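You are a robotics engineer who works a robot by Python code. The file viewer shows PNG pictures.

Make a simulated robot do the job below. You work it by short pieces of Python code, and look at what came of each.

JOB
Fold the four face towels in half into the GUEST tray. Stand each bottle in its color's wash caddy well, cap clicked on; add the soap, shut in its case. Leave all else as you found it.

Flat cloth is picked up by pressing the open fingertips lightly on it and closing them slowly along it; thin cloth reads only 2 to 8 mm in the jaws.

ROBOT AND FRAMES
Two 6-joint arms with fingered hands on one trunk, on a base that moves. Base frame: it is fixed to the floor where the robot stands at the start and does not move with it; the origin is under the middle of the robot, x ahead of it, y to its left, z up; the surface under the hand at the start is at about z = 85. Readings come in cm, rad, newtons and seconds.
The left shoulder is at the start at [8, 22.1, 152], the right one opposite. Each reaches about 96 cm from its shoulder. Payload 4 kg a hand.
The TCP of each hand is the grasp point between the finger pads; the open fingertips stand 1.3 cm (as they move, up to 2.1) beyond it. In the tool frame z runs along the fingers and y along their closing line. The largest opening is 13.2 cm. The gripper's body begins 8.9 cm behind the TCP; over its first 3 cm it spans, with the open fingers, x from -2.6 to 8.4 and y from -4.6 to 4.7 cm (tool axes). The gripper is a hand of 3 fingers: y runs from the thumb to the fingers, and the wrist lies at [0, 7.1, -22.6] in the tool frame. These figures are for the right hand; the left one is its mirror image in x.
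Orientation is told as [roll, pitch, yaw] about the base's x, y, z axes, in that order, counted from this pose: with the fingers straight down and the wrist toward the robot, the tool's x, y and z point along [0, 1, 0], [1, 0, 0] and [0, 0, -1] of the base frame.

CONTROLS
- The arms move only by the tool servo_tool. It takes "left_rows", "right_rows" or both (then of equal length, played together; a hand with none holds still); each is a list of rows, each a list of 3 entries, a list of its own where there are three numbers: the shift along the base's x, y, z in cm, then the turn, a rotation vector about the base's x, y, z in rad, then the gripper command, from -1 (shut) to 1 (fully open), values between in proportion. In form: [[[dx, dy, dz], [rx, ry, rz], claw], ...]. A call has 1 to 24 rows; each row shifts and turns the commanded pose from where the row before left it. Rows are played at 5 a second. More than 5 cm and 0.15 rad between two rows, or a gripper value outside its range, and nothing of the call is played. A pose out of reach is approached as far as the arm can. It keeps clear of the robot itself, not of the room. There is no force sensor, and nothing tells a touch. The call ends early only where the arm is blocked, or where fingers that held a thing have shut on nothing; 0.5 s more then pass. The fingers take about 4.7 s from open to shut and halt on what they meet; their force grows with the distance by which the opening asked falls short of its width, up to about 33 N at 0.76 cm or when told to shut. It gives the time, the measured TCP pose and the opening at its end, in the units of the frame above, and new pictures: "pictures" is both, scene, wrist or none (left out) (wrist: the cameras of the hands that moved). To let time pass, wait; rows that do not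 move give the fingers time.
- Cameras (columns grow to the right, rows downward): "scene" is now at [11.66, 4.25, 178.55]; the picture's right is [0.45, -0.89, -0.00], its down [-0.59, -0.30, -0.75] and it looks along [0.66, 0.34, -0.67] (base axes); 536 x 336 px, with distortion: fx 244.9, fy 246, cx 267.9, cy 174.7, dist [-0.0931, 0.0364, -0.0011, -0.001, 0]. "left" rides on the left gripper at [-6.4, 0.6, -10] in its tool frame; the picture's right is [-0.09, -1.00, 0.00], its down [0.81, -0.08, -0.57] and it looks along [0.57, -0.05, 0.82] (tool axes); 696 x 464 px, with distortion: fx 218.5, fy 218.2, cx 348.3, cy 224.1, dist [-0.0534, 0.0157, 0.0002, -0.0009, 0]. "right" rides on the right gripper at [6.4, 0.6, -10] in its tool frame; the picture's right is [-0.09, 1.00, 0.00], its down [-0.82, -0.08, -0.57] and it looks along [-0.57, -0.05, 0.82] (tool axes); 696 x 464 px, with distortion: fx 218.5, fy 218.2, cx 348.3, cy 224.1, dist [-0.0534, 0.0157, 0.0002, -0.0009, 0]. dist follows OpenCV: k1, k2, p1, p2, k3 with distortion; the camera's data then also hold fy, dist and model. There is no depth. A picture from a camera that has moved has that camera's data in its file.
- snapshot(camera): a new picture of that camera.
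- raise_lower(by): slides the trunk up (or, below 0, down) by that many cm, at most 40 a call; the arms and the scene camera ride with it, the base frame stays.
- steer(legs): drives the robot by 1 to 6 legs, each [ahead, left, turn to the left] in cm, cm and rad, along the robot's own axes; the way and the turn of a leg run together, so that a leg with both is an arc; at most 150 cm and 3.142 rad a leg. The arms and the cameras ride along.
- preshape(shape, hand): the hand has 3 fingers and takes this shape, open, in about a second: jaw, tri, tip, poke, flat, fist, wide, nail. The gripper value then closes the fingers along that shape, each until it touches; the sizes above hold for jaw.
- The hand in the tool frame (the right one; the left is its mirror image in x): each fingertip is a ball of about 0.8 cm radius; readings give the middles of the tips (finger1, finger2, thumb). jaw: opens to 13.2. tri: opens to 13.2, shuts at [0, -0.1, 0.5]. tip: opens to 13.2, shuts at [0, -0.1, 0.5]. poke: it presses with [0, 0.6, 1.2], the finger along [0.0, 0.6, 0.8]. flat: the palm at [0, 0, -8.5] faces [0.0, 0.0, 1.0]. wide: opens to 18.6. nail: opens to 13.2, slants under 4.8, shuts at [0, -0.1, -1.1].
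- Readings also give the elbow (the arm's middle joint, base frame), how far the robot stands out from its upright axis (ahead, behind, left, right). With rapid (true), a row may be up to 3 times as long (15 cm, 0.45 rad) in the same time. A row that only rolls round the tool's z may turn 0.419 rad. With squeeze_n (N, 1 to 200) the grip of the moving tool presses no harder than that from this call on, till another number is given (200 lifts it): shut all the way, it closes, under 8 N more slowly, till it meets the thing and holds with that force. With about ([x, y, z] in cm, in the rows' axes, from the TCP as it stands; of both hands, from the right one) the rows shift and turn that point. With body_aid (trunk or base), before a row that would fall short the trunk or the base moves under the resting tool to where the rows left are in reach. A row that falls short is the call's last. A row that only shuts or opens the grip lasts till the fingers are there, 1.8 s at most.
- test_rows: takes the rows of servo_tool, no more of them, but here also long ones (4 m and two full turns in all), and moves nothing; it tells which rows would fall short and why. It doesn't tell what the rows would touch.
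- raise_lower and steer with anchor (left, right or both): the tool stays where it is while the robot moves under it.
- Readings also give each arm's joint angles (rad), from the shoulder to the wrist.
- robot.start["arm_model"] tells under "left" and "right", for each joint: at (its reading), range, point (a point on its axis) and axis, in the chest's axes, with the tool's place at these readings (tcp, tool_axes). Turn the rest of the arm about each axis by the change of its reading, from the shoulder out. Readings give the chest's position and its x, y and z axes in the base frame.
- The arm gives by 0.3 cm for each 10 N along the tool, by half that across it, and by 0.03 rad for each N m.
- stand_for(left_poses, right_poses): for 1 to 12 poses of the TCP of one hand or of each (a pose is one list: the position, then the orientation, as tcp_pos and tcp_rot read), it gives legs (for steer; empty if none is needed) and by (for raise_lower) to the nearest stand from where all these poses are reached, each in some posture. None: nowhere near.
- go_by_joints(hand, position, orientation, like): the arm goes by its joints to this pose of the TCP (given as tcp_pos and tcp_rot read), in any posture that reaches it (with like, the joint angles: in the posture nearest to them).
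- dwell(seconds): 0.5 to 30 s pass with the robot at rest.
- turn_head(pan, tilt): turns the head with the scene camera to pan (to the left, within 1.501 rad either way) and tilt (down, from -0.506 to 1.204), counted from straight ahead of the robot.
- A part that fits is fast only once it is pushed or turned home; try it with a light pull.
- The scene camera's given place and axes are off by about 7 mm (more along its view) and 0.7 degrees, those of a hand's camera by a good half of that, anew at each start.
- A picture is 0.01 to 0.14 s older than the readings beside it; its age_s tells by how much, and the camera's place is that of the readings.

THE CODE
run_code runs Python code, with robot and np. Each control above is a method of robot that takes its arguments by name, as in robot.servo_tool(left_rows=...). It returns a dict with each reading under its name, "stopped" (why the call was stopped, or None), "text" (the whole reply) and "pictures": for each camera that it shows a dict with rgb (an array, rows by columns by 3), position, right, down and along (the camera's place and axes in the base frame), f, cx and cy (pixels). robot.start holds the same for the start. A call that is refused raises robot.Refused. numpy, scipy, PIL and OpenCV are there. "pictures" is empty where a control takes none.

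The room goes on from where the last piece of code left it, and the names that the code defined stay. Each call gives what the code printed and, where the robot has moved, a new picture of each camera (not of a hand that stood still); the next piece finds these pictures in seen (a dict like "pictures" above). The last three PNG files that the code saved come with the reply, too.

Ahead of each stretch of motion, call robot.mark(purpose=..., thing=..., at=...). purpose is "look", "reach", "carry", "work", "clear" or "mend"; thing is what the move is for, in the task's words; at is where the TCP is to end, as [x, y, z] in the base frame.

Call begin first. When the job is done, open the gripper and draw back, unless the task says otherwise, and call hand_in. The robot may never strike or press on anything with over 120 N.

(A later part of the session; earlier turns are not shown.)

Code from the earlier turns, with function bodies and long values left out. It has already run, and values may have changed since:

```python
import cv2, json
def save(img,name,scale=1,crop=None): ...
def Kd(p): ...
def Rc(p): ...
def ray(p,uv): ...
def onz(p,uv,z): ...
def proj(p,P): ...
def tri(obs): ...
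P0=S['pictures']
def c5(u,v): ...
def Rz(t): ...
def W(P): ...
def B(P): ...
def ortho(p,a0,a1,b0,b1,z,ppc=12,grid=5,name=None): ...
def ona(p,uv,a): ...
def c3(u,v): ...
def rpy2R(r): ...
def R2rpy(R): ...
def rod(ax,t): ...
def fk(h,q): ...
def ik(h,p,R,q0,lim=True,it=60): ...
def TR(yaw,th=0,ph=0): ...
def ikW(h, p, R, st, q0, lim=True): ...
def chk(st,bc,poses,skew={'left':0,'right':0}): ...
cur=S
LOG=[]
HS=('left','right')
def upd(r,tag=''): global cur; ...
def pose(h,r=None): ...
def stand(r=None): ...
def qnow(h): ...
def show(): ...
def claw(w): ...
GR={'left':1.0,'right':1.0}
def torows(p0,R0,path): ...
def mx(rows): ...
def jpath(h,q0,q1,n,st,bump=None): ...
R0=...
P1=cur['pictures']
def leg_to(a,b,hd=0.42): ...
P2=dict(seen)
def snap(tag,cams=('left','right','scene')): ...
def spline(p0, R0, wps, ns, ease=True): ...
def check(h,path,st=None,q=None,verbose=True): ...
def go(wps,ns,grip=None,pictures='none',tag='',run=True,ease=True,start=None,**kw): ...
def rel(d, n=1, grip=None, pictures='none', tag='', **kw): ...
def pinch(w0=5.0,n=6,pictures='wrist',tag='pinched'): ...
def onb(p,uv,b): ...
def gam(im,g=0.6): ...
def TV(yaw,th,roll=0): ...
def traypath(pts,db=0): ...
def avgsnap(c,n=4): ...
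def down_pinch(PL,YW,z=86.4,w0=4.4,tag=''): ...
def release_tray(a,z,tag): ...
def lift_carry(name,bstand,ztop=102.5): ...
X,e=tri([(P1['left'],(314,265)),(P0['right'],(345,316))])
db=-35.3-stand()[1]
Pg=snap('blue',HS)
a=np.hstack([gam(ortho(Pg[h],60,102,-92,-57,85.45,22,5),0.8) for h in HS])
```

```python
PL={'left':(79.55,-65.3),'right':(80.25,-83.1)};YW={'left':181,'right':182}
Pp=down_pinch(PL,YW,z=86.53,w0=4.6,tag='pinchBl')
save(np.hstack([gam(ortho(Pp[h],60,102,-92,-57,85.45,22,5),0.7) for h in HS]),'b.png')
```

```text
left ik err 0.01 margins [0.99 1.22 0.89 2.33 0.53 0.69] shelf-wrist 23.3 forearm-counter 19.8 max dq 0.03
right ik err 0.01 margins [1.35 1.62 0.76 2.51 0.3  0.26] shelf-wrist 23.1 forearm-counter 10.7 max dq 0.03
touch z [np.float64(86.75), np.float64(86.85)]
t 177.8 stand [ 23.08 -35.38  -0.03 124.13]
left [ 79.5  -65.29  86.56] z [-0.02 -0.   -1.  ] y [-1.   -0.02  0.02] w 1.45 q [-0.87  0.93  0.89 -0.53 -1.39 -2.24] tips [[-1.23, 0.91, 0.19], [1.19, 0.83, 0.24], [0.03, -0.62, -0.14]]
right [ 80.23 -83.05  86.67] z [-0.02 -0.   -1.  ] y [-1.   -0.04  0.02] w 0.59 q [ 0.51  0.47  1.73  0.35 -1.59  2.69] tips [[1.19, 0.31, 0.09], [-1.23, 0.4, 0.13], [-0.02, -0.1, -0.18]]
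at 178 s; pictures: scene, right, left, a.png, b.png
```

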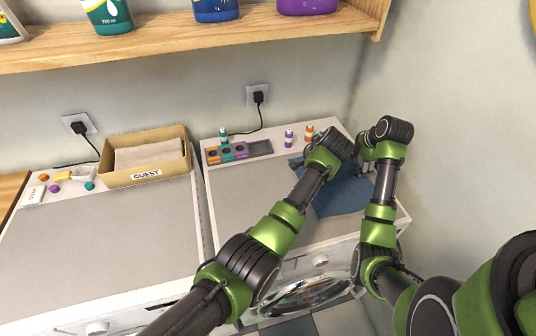

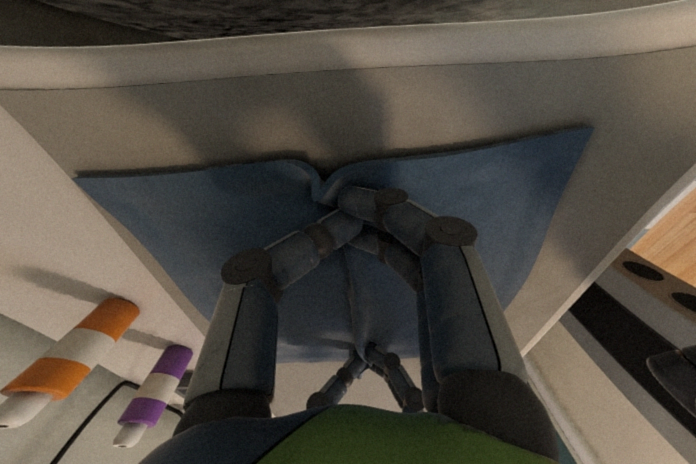

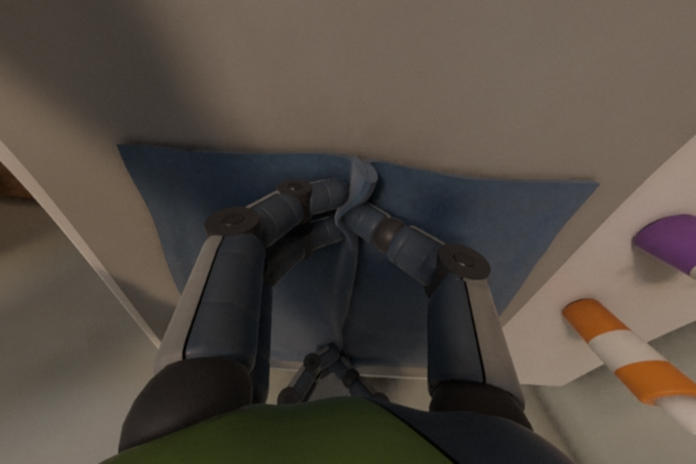

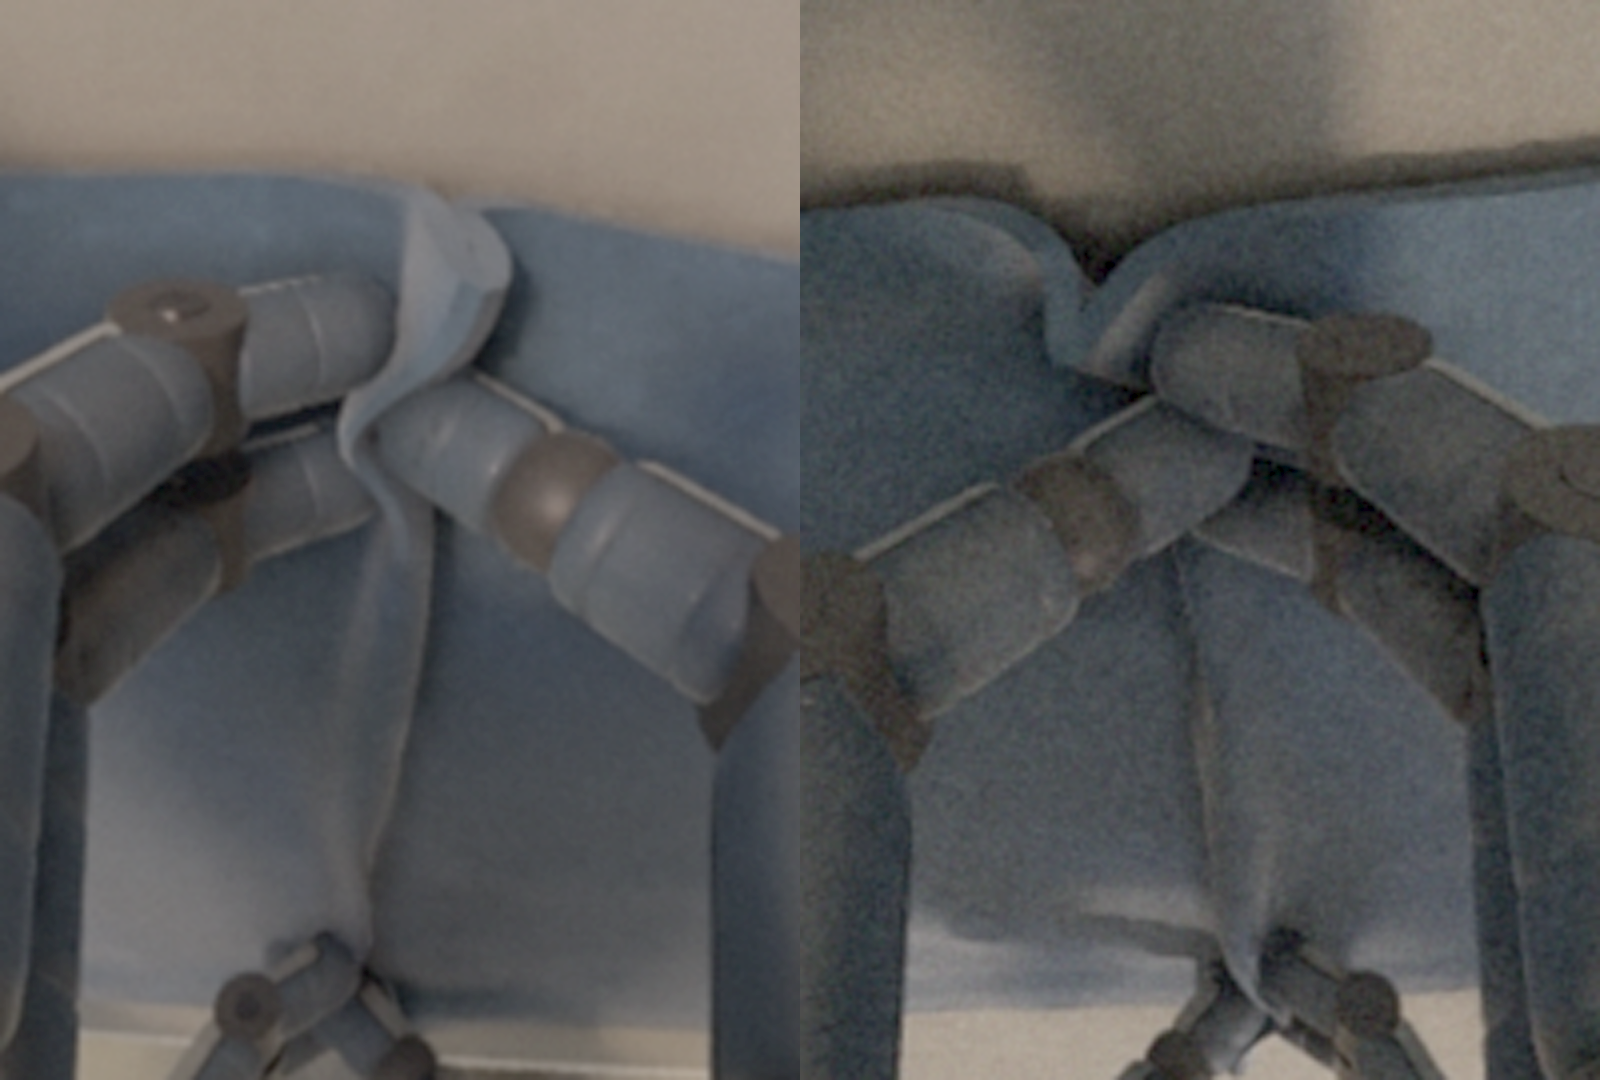

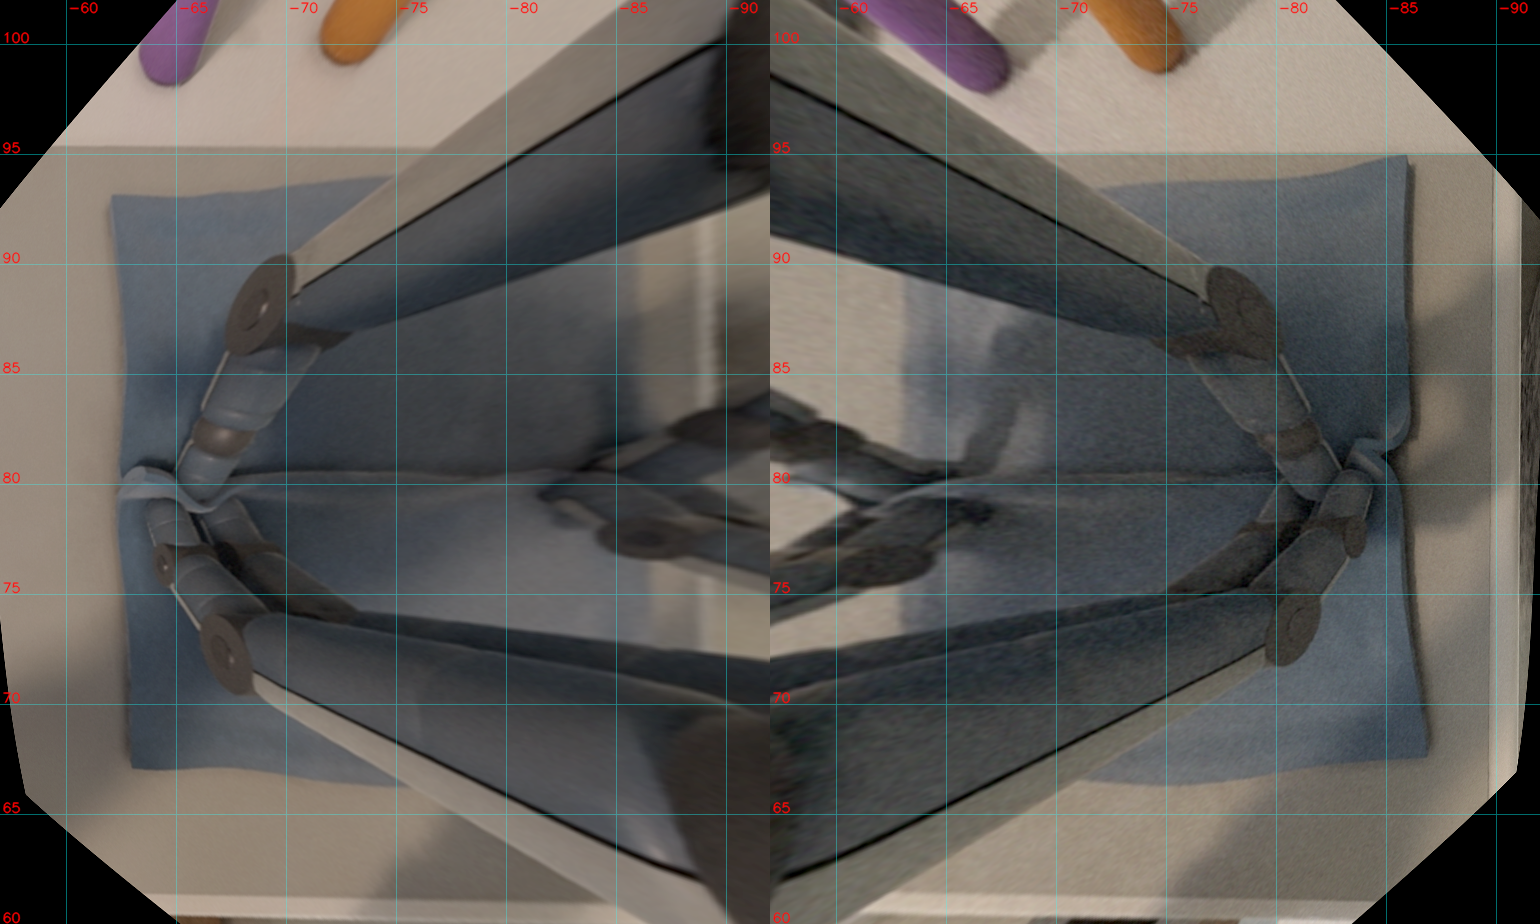

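```python
robot.mark(purpose="mend",thing="blue face towel",at=B([80.8,-83.1,86.6]).tolist())
GR['left']=-1.0
g=[claw(w) for w in (1.2,2.0,2.8,3.6,4.4,5.0,5.0,5.0,5.0,5.0,5.0,5.0,5.0)]
go({'right':[((80.4,-83.1,87.3),TR(182,-1.5)),((80.8,-83.1,87.5),TR(182,-2.5)),((80.8,-83.1,86.6),TR(182,-2.5))]},[3,7,3],grip={'right':g},pictures='wrist')
print(pose('right')[0],cur['right_gripper_width'],cur['right_fingertips']);Pt=cur['pictures']['right']
rr=[[[0,0,0],[0,0,0],claw(w)] for w in (4.0,3.0,2.0,1.0,0)]
upd(robot.servo_tool(right_rows=rr,pictures='wrist'),'pinchBl2');show();GR['right']=-1.0
Pp={h:avgsnap(h,2) for h in HS}
save(np.hstack([gam(cv2.resize(p['rgb'][110:380,250:450],None,fx=4,fy=4,interpolation=cv2.INTER_CUBIC),0.55) for p in (Pt,Pp['right'])]),'a.png')
save(np.hstack([gam(ortho(Pp[h],60,102,-92,-57,85.45,22,5),0.7) for h in HS]),'b.png')
```

```text
right ik err 0.00 margins [1.36 1.62 0.82 2.51 0.36 0.3 ] shelf-wrist 24.0 forearm-counter 10.6 max dq 0.01
[ 80.9  -83.06  86.85] 5.04 [[1.24, 3.3, 0.52], [-1.16, 3.25, 0.65], [0.03, -3.32, 0.31]]
t 183.0 stand [ 23.08 -35.38  -0.03 124.13]
left [ 79.51 -65.27  86.56] z [-0.02 -0.   -1.  ] y [-1.   -0.02  0.02] w 1.43 q [-0.87  0.93  0.89 -0.53 -1.39 -2.24] tips [[-1.23, 0.91, 0.19], [1.19, 0.83, 0.24], [0.03, -0.62, -0.14]]
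right [ 80.78 -83.11  86.58] z [-0.05  0.   -1.  ] y [-1.   -0.04  0.05] w 1.39 q [ 0.49  0.5   1.68  0.33 -1.61  2.69] tips [[1.06, 0.88, 0.29], [-1.22, 0.96, 0.28], [0.0, -0.61, -0.14]]
at 183 s; pictures: scene, right, a.png, b.png
```

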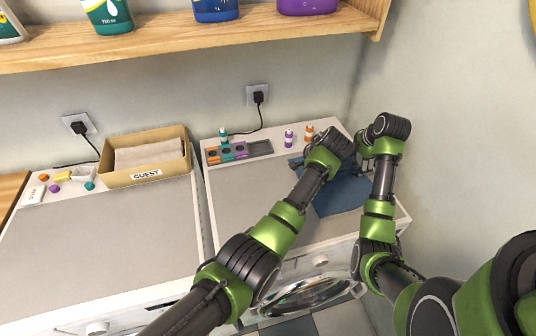

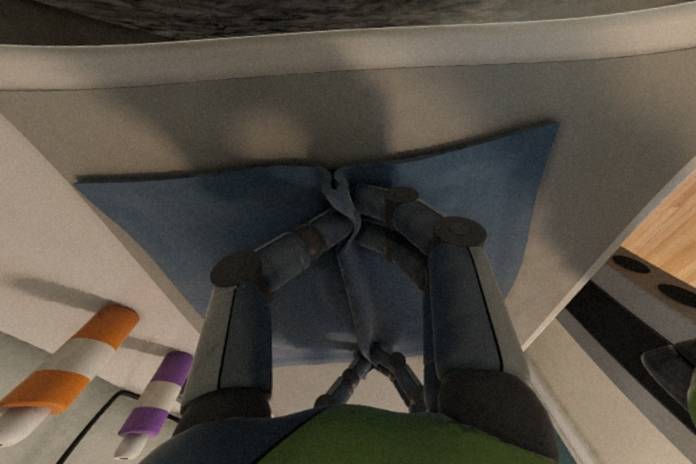

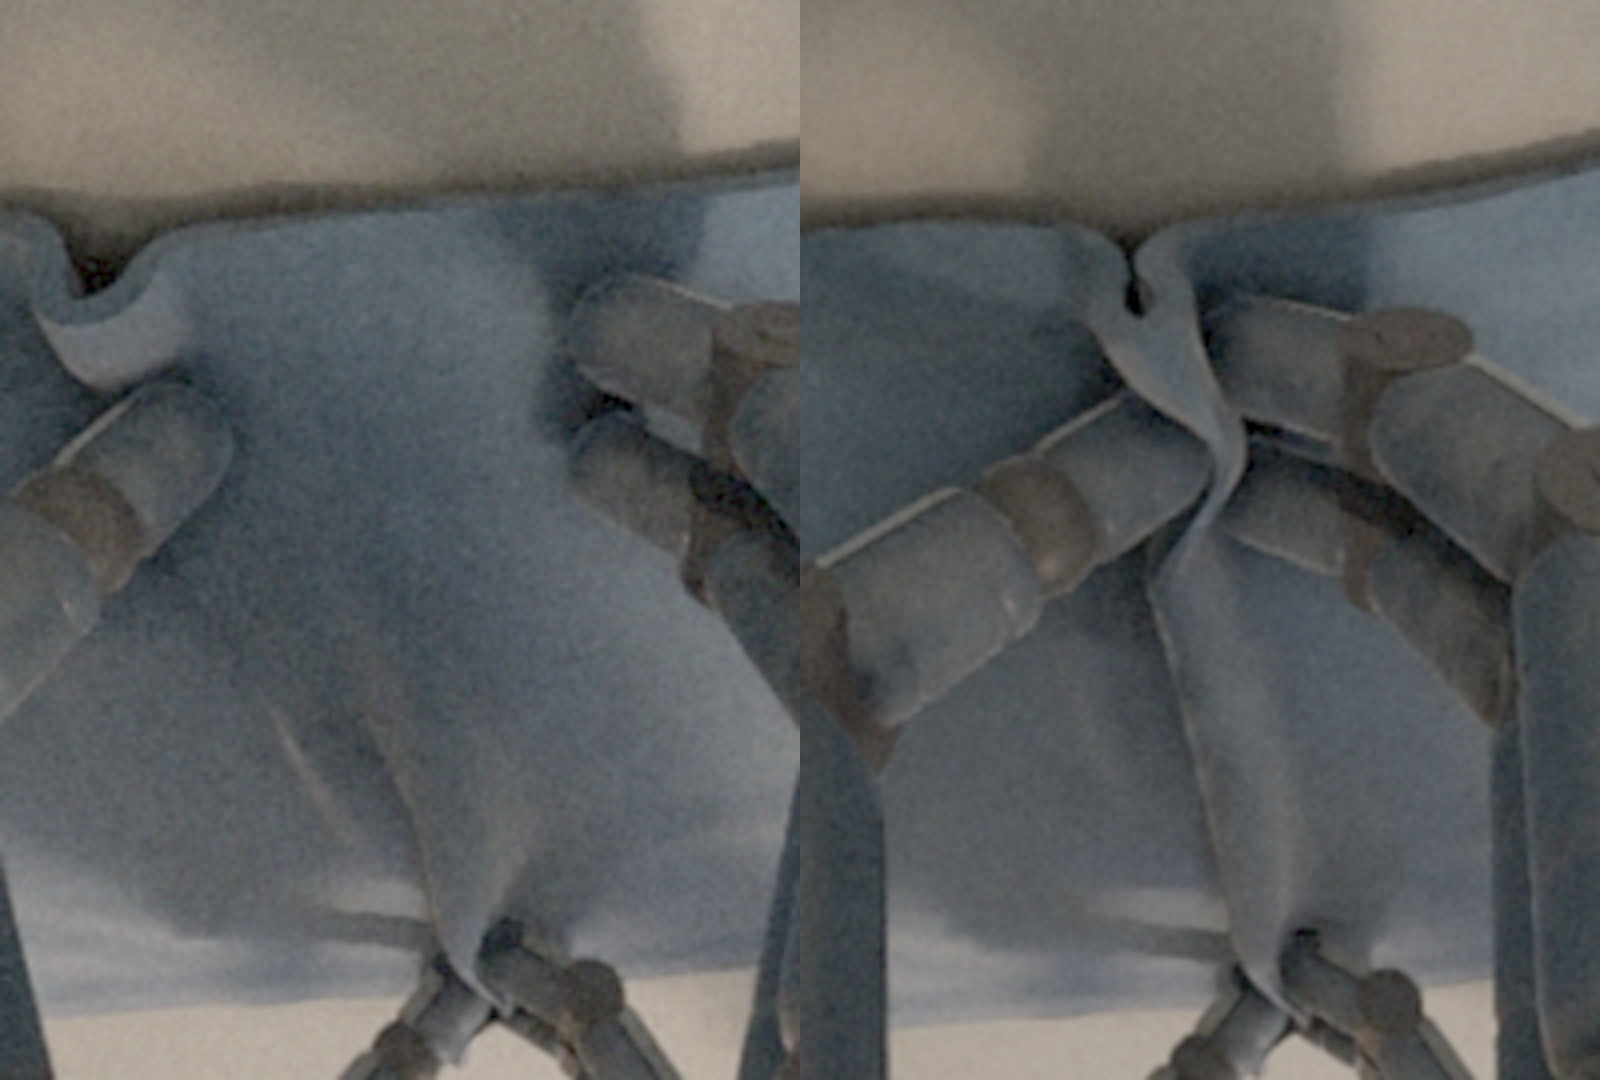

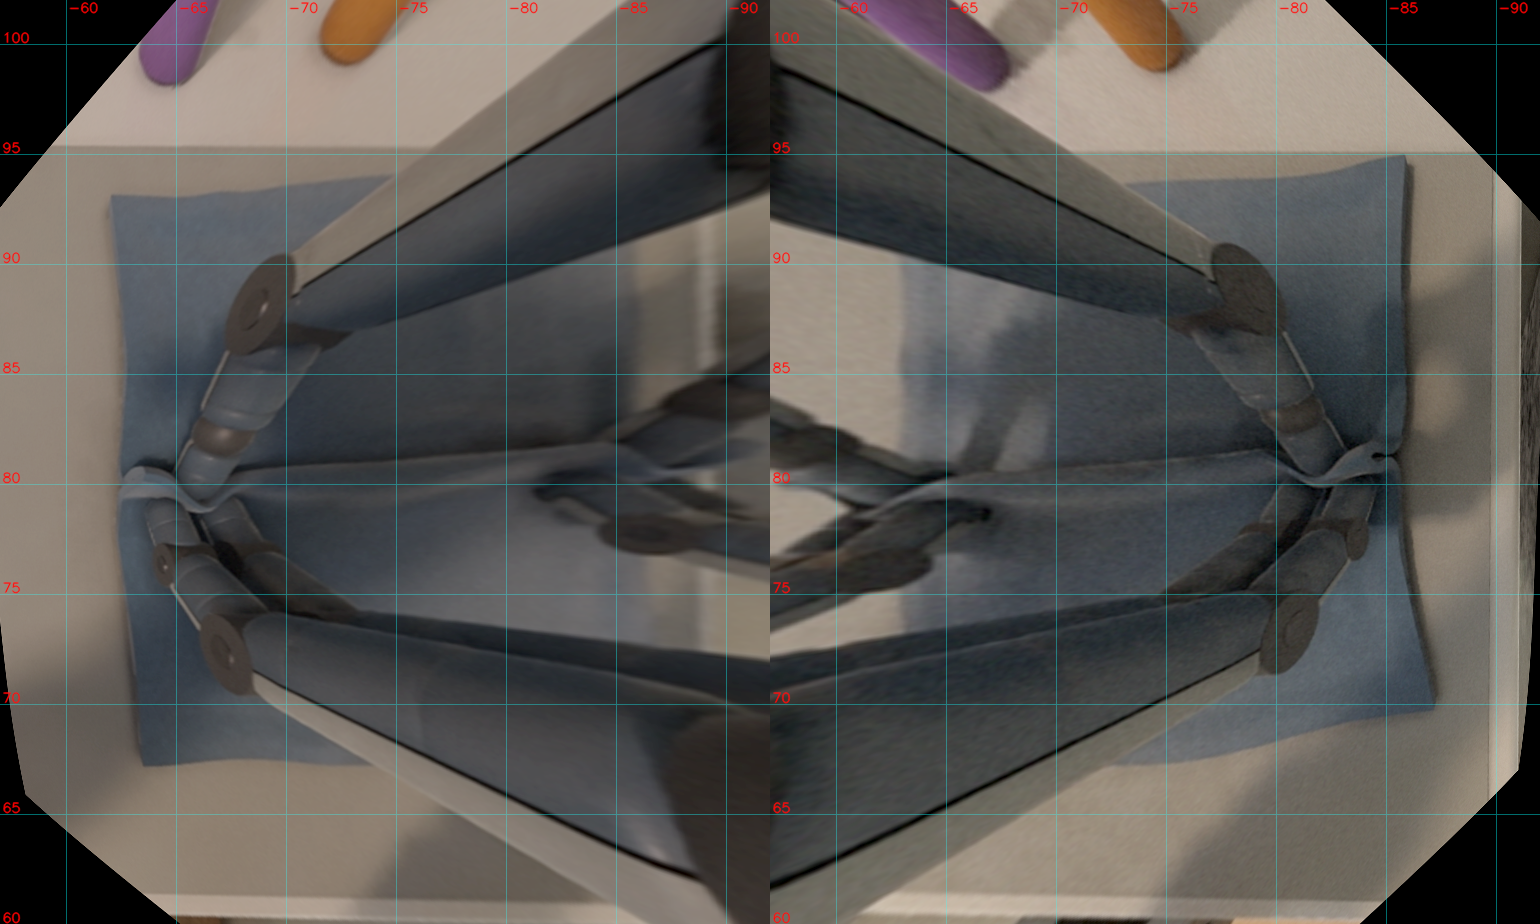

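```python
def lift_carry(name,bstand,ztop=102.5,astand=21.8):
    robot.mark(purpose="work",thing=name,at=B([83,pose('left')[0][1]-9,100]).tolist())
    db=bstand-stand()[1];pl,pr=pose('left')[0],pose('right')[0];sep=pl[1]-pr[1]
    bl=-13.4+sep/2-db;br=-13.4-sep/2-db
    go({'left':[((pl[0],pl[1],91),TR(181,1)),((82,pl[1]+0.2*(bl-pl[1]),100.5),TV(-2,9,0)),((85.5,bl,ztop),TV(-4,15,1))],
        'right':[((pr[0],pr[1],91),TR(182,0)),((82.5,pr[1]+0.2*(br-pr[1]),100.5),TV(1,9,3)),((85.5,br,ztop),TV(3,15,9))]},[4,5,8])
    if cur['stopped']: return
    robot.mark(purpose="carry",thing=name,at=B([111,-13.4,92]).tolist())
    upd(robot.steer(legs=[leg_to(astand,bstand,cur['robot x, y, heading'][2])]),'standT');show()
    Pp=snap('hang')
    save(np.hstack([gam(cv2.resize(Pp[h]['rgb'][60:380,230:470],None,fx=3.4,fy=3.4,interpolation=cv2.INTER_CUBIC),0.6) for h in HS]),'a.png')
    return sep
sep=lift_carry("blue face towel",4.0)
```

```text
left ik err 0.00 margins [0.98 1.23 0.76 2.27 0.39 0.2 ] shelf-wrist 19.7 forearm-counter 13.0 max dq 0.09
right ik err 0.01 margins [1.36 1.55 0.48 2.45 0.24 0.06] shelf-wrist 19.5 forearm-counter 9.8 max dq 0.06
t 190.5 stand [ 21.23   4.88  -0.03 124.13]
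left [ 84.07  -4.04 102.53] z [ 0.26 -0.01 -0.96] y [-0.96  0.05 -0.26] w 1.28 q [-0.6   0.7   1.79 -0.47 -1.6  -2.8 ] tips [[-1.11, 0.8, 0.13], [1.19, 0.83, 0.24], [0.0, -0.67, -0.05]]
right [ 84.11 -21.86 102.45] z [ 0.26  0.01 -0.96] y [-0.94 -0.2  -0.26] w 1.3 q [ 0.11  0.56  2.08  0.25 -1.69  2.94] tips [[1.06, 0.88, 0.29], [-1.24, 0.79, 0.26], [0.04, -0.56, -0.02]]
at 192 s; pictures: scene, right, left, a.png
```

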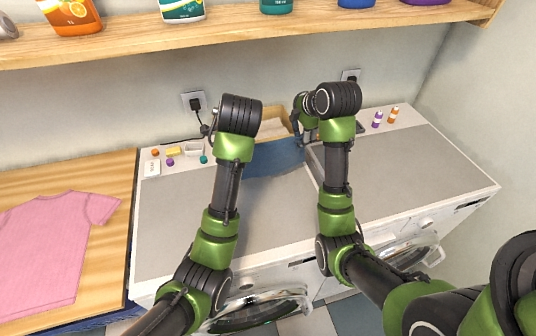

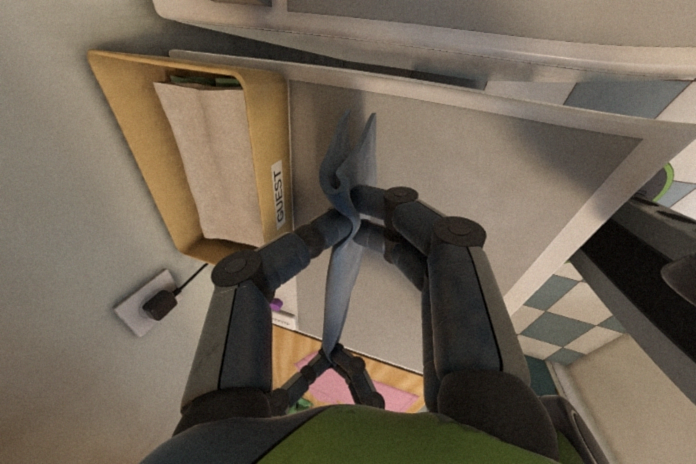

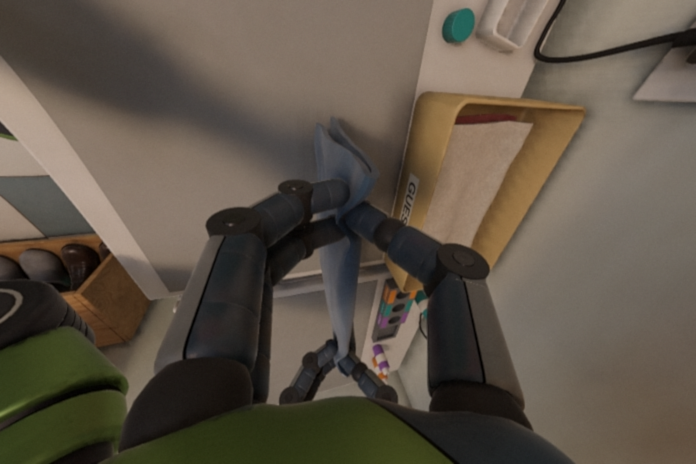

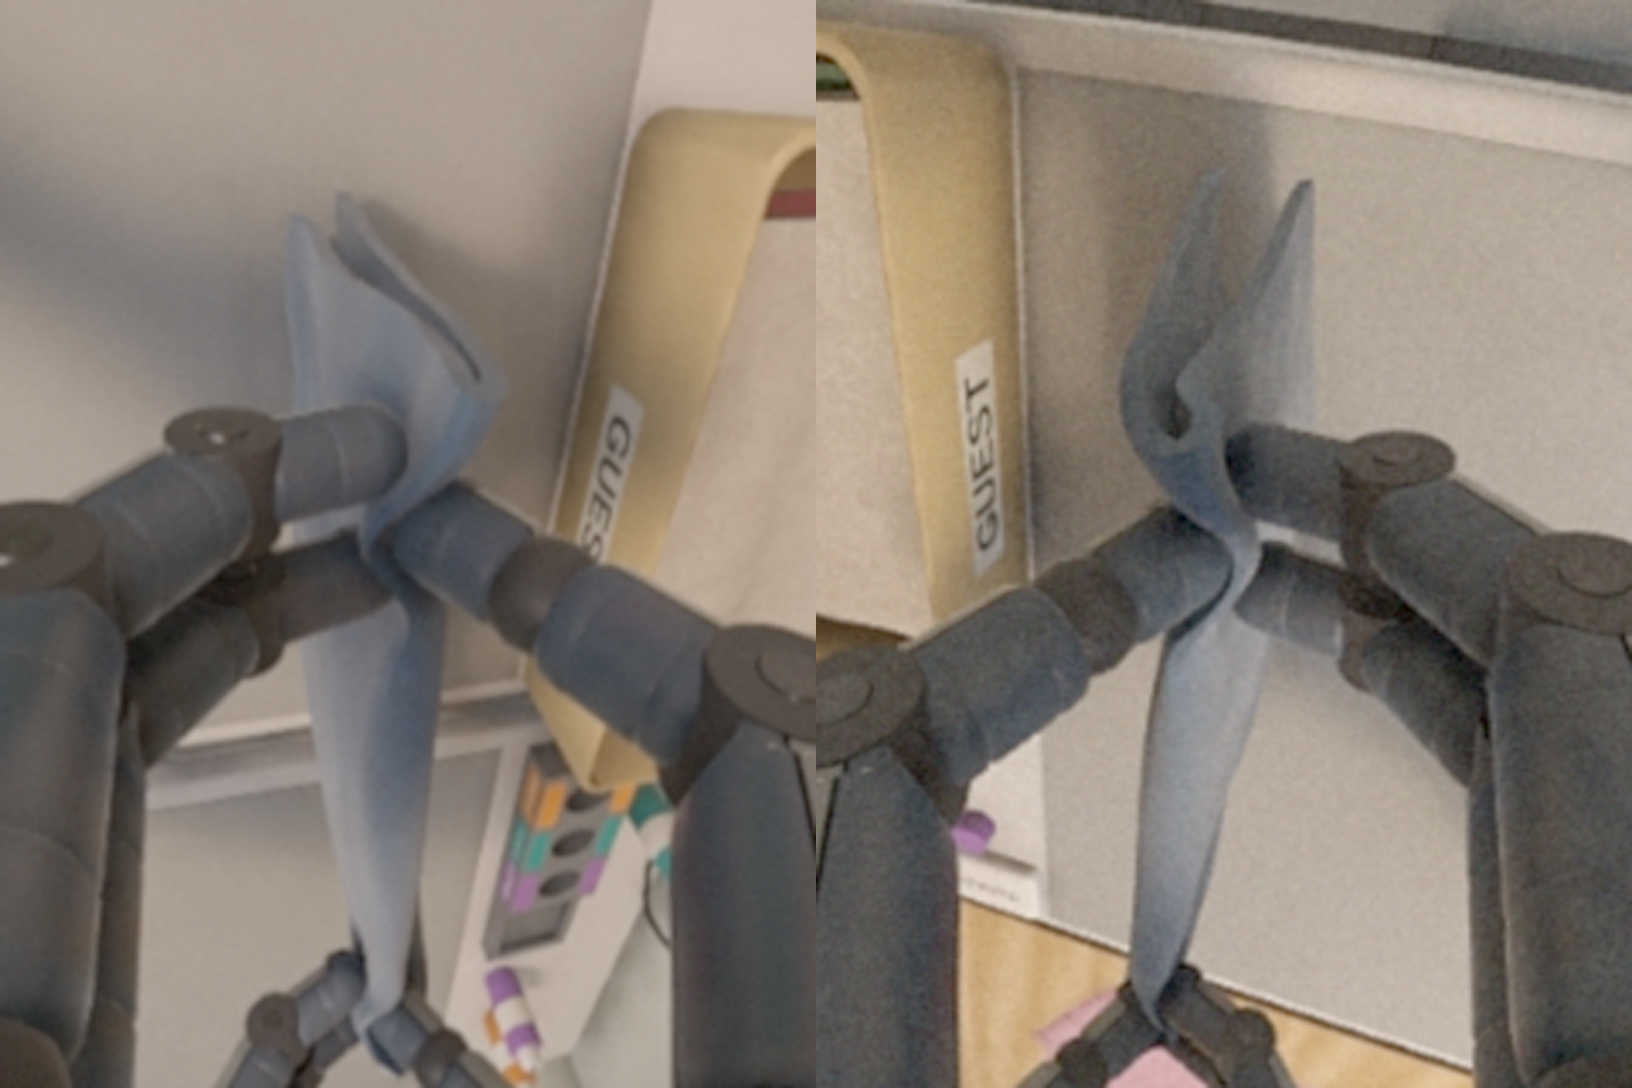

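```python
TB={'left':-4.4,'right':-22.2};TT={'left':(-8,2),'right':(2,9)}
go(traypath([(91,100.5,21),(98,98,28),(104.3,95.4,32),(108.8,93.3,35),(111.8,91.9,36)]),[3,4,4,4,5],pictures='both',tag='laidBl');show()
Pd={h:avgsnap(h,3) for h in HS}
a=np.hstack([gam(ortho(Pd[h],94,118,-30,4,89.3,24,5),0.5) for h in HS]);save(a,'a.png')
```

```text
left ik err 0.00 margins [1.27 1.08 0.45 1.98 0.45 0.2 ] shelf-wrist 16.3 forearm-counter 13.7 max dq 0.11
right ik err 0.00 margins [1.75 1.34 0.52 2.41 0.35 0.07] shelf-wrist 16.3 forearm-counter 10.4 max dq 0.11
t 196.6 stand [ 21.23   4.88  -0.03 124.13]
left [112.03  -4.55  91.72] z [ 0.58 -0.09 -0.81] y [-0.81  0.08 -0.59] w 1.22 q [-0.39  1.08  0.49 -0.88 -0.39 -2.2 ] tips [[-1.11, 0.8, 0.13], [1.21, 0.69, 0.15], [0.0, -0.67, -0.05]]
right [111.81 -22.28  91.82] z [ 0.58  0.02 -0.81] y [-0.8  -0.19 -0.58] w 1.26 q [ 0.07  0.83  0.99  0.45 -0.55  2.59] tips [[1.19, 0.77, 0.26], [-1.19, 0.79, 0.23], [0.04, -0.73, -0.16]]
at 197 s; pictures: scene, right, left, a.png
```

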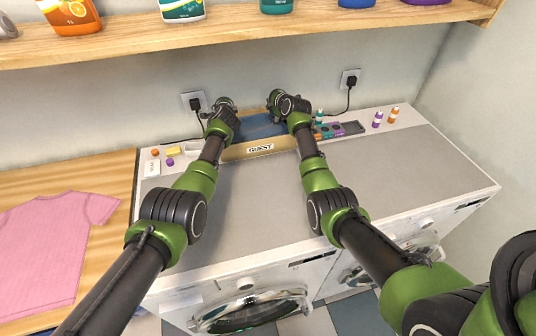

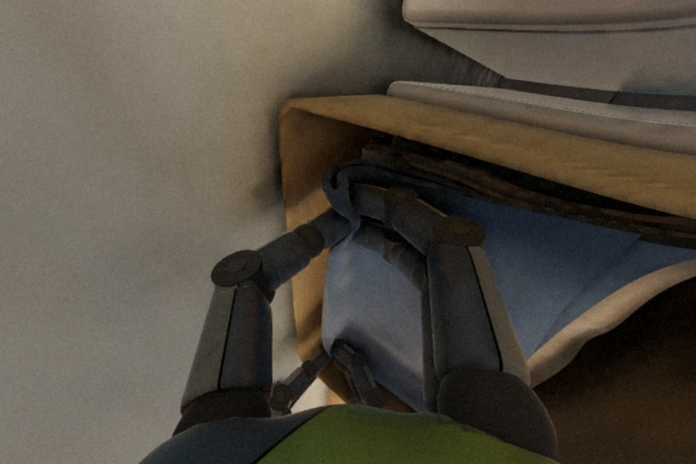

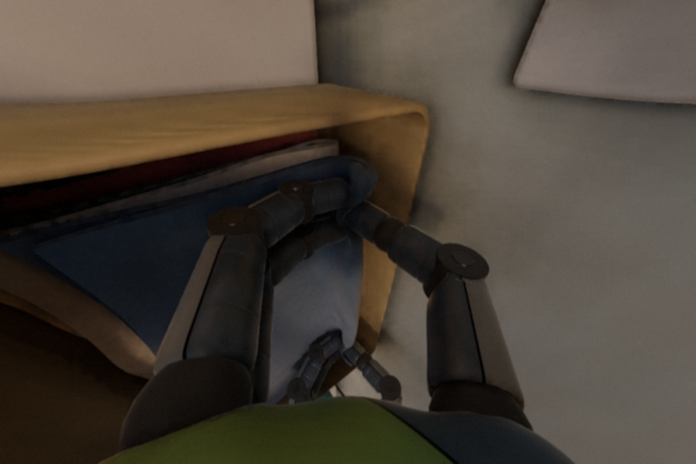

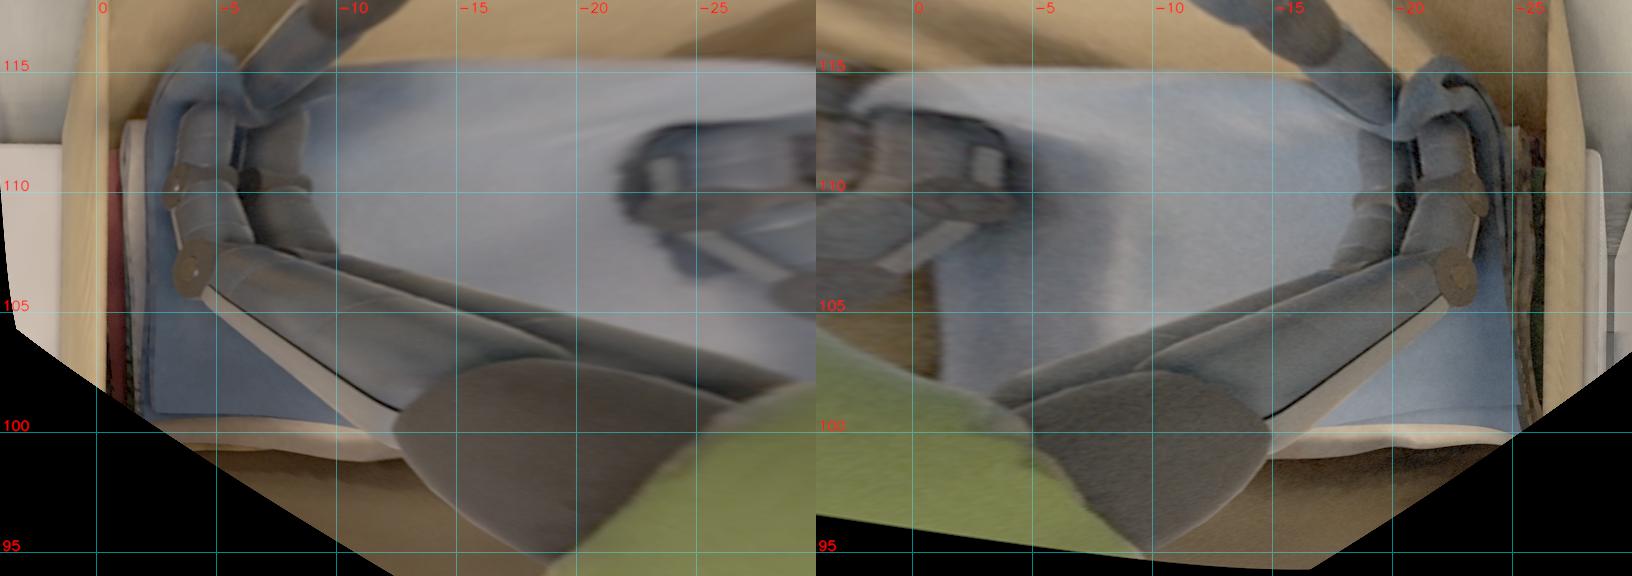

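```python
robot.mark(purpose="clear",thing="blue face towel",at=B([97,-13.4,101]).tolist())
g=[claw(w) for w in (1.7,2.2,2.7,3.2,3.7)]+[claw(4.4)]*8
go(traypath([(110.8,92.2,36),(106.5,98,31),(97,101,18)]),[5,4,4],grip={h:g for h in HS},pictures='both',tag='outBl');show()
Pd={h:avgsnap(h,3) for h in HS}
save(np.hstack([gam(ortho(Pd[h],94,118,-30,4,90.3,24,5)) for h in HS]),'a.png')
save(np.hstack([gam(cv2.resize(Pd['left']['rgb'][60:320,300:520],None,fx=3.7,fy=3.7,interpolation=cv2.INTER_CUBIC)),gam(cv2.resize(Pd['right']['rgb'][60:320,180:400],None,fx=3.7,fy=3.7,interpolation=cv2.INTER_CUBIC))]),'b.png')
```

```text
left ik err 0.01 margins [1.39 1.06 0.4  1.94 0.75 0.2 ] shelf-wrist 10.8 forearm-counter 18.3 max dq 0.16
right ik err 0.01 margins [1.77 1.34 0.94 2.41 0.63 0.11] shelf-wrist 10.8 forearm-counter 14.1 max dq 0.16
t 200.2 stand [ 21.23   4.88  -0.03 124.13]
left [ 96.81  -4.38 101.09] z [ 0.31 -0.04 -0.95] y [-0.95  0.09 -0.31] w 4.18 q [-0.47  0.87  1.36 -0.35 -1.26 -2.81] tips [[-1.11, 3.06, 0.63], [1.19, 2.98, 0.57], [-0.01, -3.16, 0.5]]
right [ 97.01 -22.22 100.99] z [ 0.31  0.01 -0.95] y [-0.93 -0.18 -0.31] w 4.24 q [ 0.08  0.73  1.63  0.23 -1.36  2.9 ] tips [[1.24, 3.03, 0.47], [-1.21, 3.06, 0.51], [-0.06, -3.1, 0.5]]
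at 200 s; pictures: scene, right, left, a.png, b.png
```

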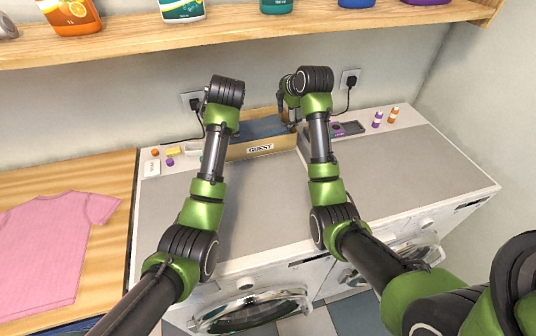

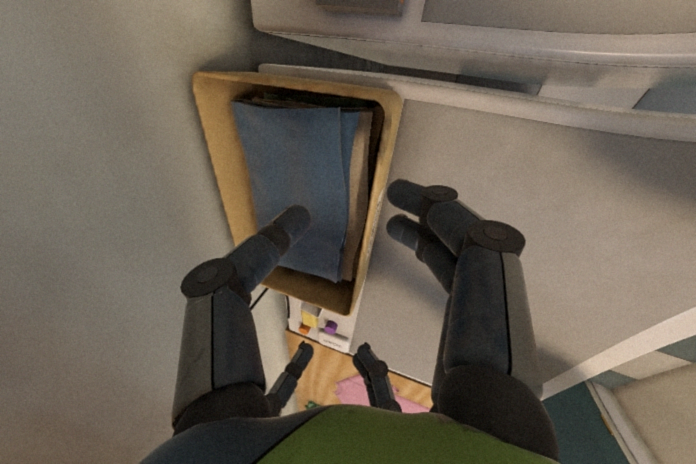

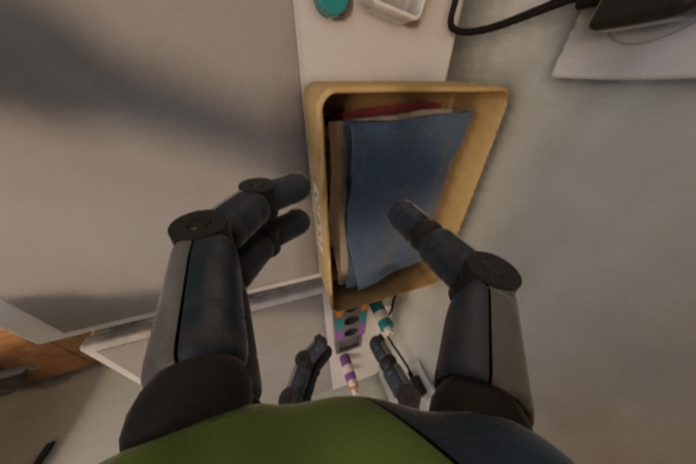

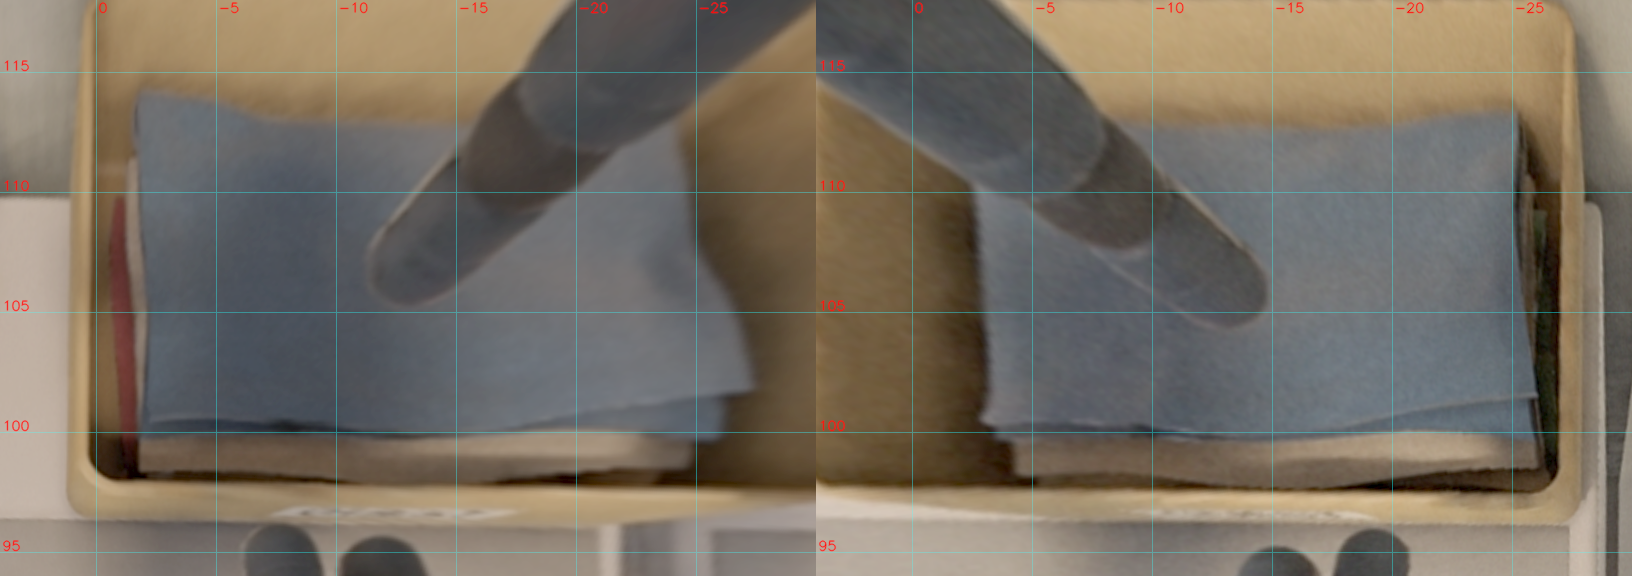

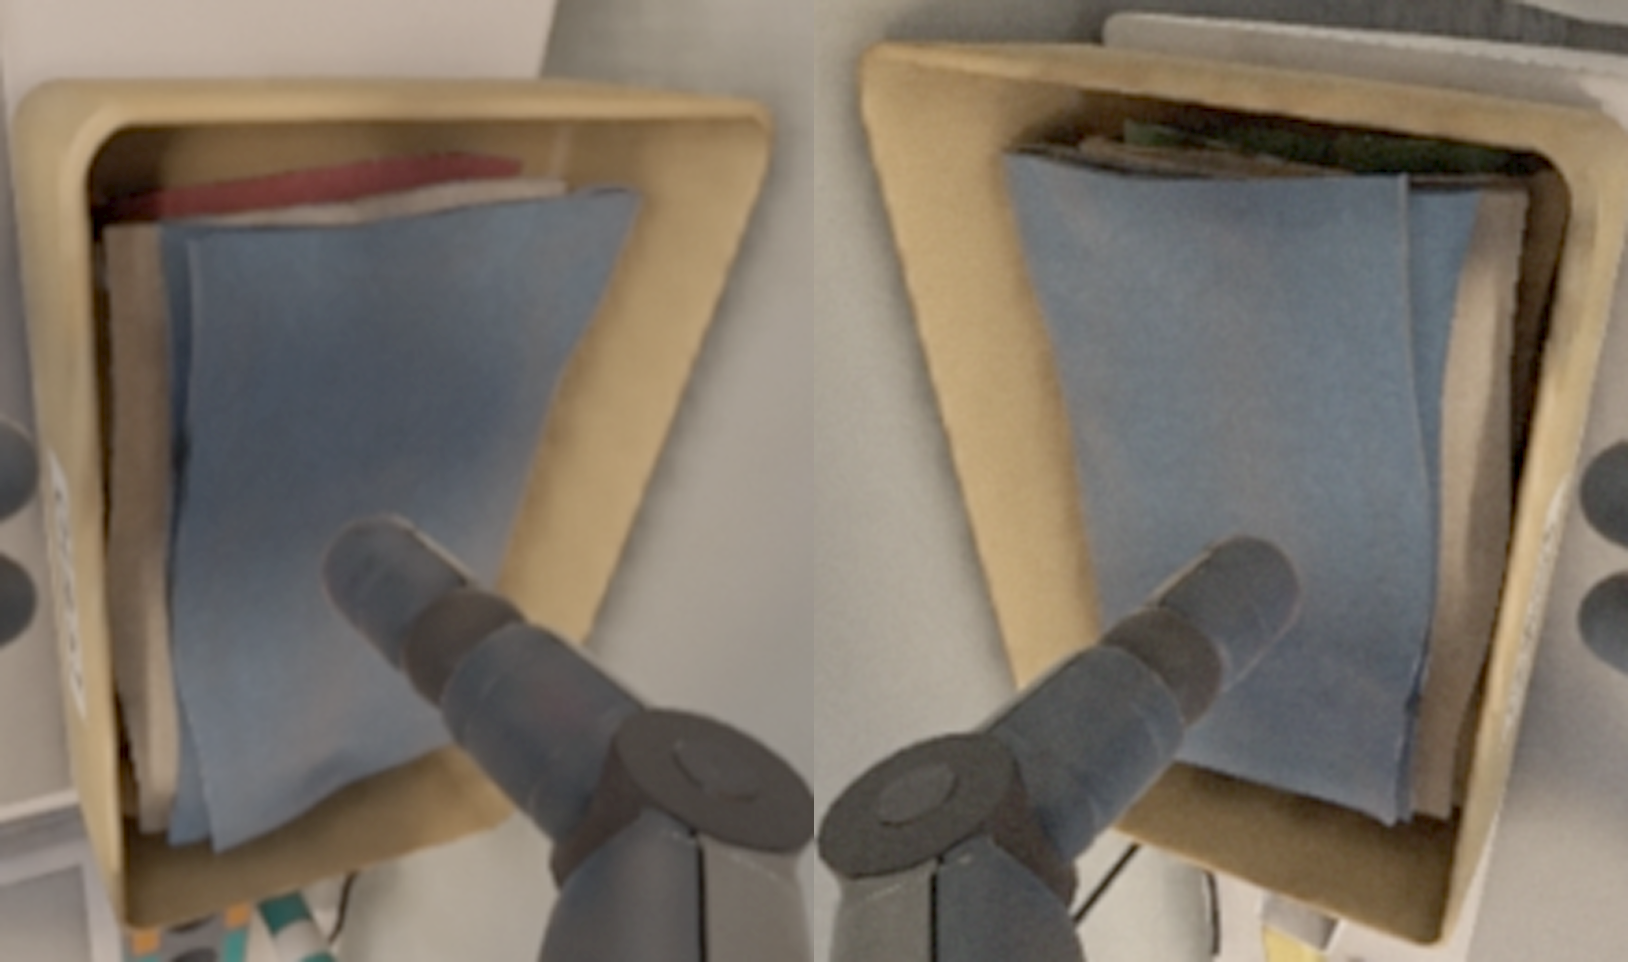

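```python
HL=[e for e in LOG if e['cam'] in HS]
for i,e in enumerate(HL): print(i,e['cam'][0],e['tag'],W(e['p']['position']).round(0),end=' | ')
def find(cam,tag,k=0): return [e for e in LOG if e['cam']==cam and e['tag']==tag][k]['p']
save(np.hstack([gam(cv2.resize(find('left','green')['rgb'][160:360,490:690],None,fx=4.2,fy=4.2,interpolation=cv2.INTER_CUBIC),0.9),gam(cv2.resize(find('right','green')['rgb'][120:320,0:200],None,fx=4.2,fy=4.2,interpolation=cv2.INTER_CUBIC),0.9)]),'a.png')
save(np.hstack([gam(cv2.resize(find('left','beige')['rgb'][120:340,496:696],None,fx=4.2,fy=4.2,interpolation=cv2.INTER_CUBIC),0.7),gam(cv2.resize(find('right','beige')['rgb'][145:365,15:215],None,fx=4.2,fy=4.2,interpolation=cv2.INTER_CUBIC),0.6)]),'b.png')
```

```text
0 r start [ 59.  -9. 108.] | 1 l start [ 69. -14. 108.] | 2 r ready [ 37. -53. 127.] | 3 l ready [ 50. -24. 128.] | 4 l stand1 [ 78.   2. 128.] | 5 r stand1 [ 77. -29. 127.] | 6 l low [ 78.   2. 104.] | 7 r low [ 77. -29. 104.] | 8 r touch [ 80. -26.  97.] | 9 l touch [81.  6. 97.] | 10 r pinched [ 80. -26.  96.] | 11 l pinched [81.  6. 96.] | 12 r lifted [ 82. -27. 113.] | 13 l lifted [ 82.   4. 113.] | 14 r back [105. -29. 110.] | 15 l back [105.   2. 110.] | 16 r laid [101. -29. 101.] | 17 l laid [100.   2. 101.] | 18 r rim [ 93. -29. 112.] | 19 l rim [ 92.   3. 112.] | 20 r laid2 [107. -30.  97.] | 21 l laid2 [107.   3.  97.] | 22 r out [ 94. -29. 110.] | 23 l out [ 94.   3. 110.] | 24 r touch2 [104. -29.  97.] | 25 l touch2 [104.   1.  97.] | 26 r pinch2 [104. -29.  97.] | 27 l pinch2 [104.   1.  97.] | 28 r lift2 [102. -29. 104.] | 29 l lift2 [102.   1. 104.] | 30 r touch3 [105. -26.  97.] | 31 r pinch3 [105. -26.  97.] | 32 r lift3 [ 94. -27. 109.] | 33 l lift3 [ 93.   2. 109.] | 34 r lift4 [ 80. -27. 111.] | 35 l lift4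 [ 79.   3. 111.] | 36 r laid3 [106. -27.  97.] | 37 l laid3 [106.   4.  96.] | 38 r hang3 [107. -27. 104.] | 39 l hang3 [107.   3. 107.] | 40 r laid4 [107. -27.  97.] | 41 l laid4 [103.   3.  98.] | 42 r laid5 [107. -27.  98.] | 43 l laid5 [104.   3.  98.] | 44 r out2 [ 95. -30. 110.] | 45 l out2 [ 94.   3. 110.] | 46 l green [ 80.  34. 102.] | 47 r green [ 80.   2. 102.] | 48 r pinchG [80.  2. 96.] | 49 l pinchG [80. 33. 96.] | 50 l hangG [ 82.   2. 112.] | 51 r hangG [ 83. -29. 112.] | 52 r laidG [105. -29.  98.] | 53 l laidG [105.   3.  97.] | 54 r outG [ 94. -29. 110.] | 55 l outG [ 94.   3. 110.] | 56 l beige [ 80. -31. 102.] | 57 r beige [ 80. -62. 102.] | 58 r pinchB [ 79. -61.  97.] | 59 l pinchB [ 80. -31.  96.] | 60 r pinchB2 [ 79. -61.  97.] | 61 r pinchB3 [ 79. -61.  97.] | 62 l pinchB3 [ 80. -31.  96.] | 63 r reopenB [ 79. -62.  97.] | 64 r pinchB4 [ 80. -61.  96.] | 65 l hang [ 82.   2. 112.] | 66 r hang [ 83. -29. 112.] | 67 r laidB [106. -29.  99.] | 68 l laidB [106.   3.  98.] | 69 r outB [ 94. -29. 110.] | 70 l outB [ 94.   3. 110.] | 71 l blue [ 79. -59. 102.] | 72 r blue [ 79. -90. 102.] | 73 r pinchBl [ 80. -90.  96.] | 74 l pinchBl [ 79. -59.  96.] | 75 r  [ 81. -90.  97.] | 76 r pinchBl2 [ 81. -90.  96.] | 77 l hang [ 81.   3. 112.] | 78 r hang [ 82. -28. 112.] | 79 r laidBl [106. -29. 100.] | 80 l laidBl [107.   3.  99.] | 81 r outBl [ 94. -29. 110.] | 82 l outBl [ 94.   3. 110.] |
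at 200 s; pictures: a.png, b.png
```

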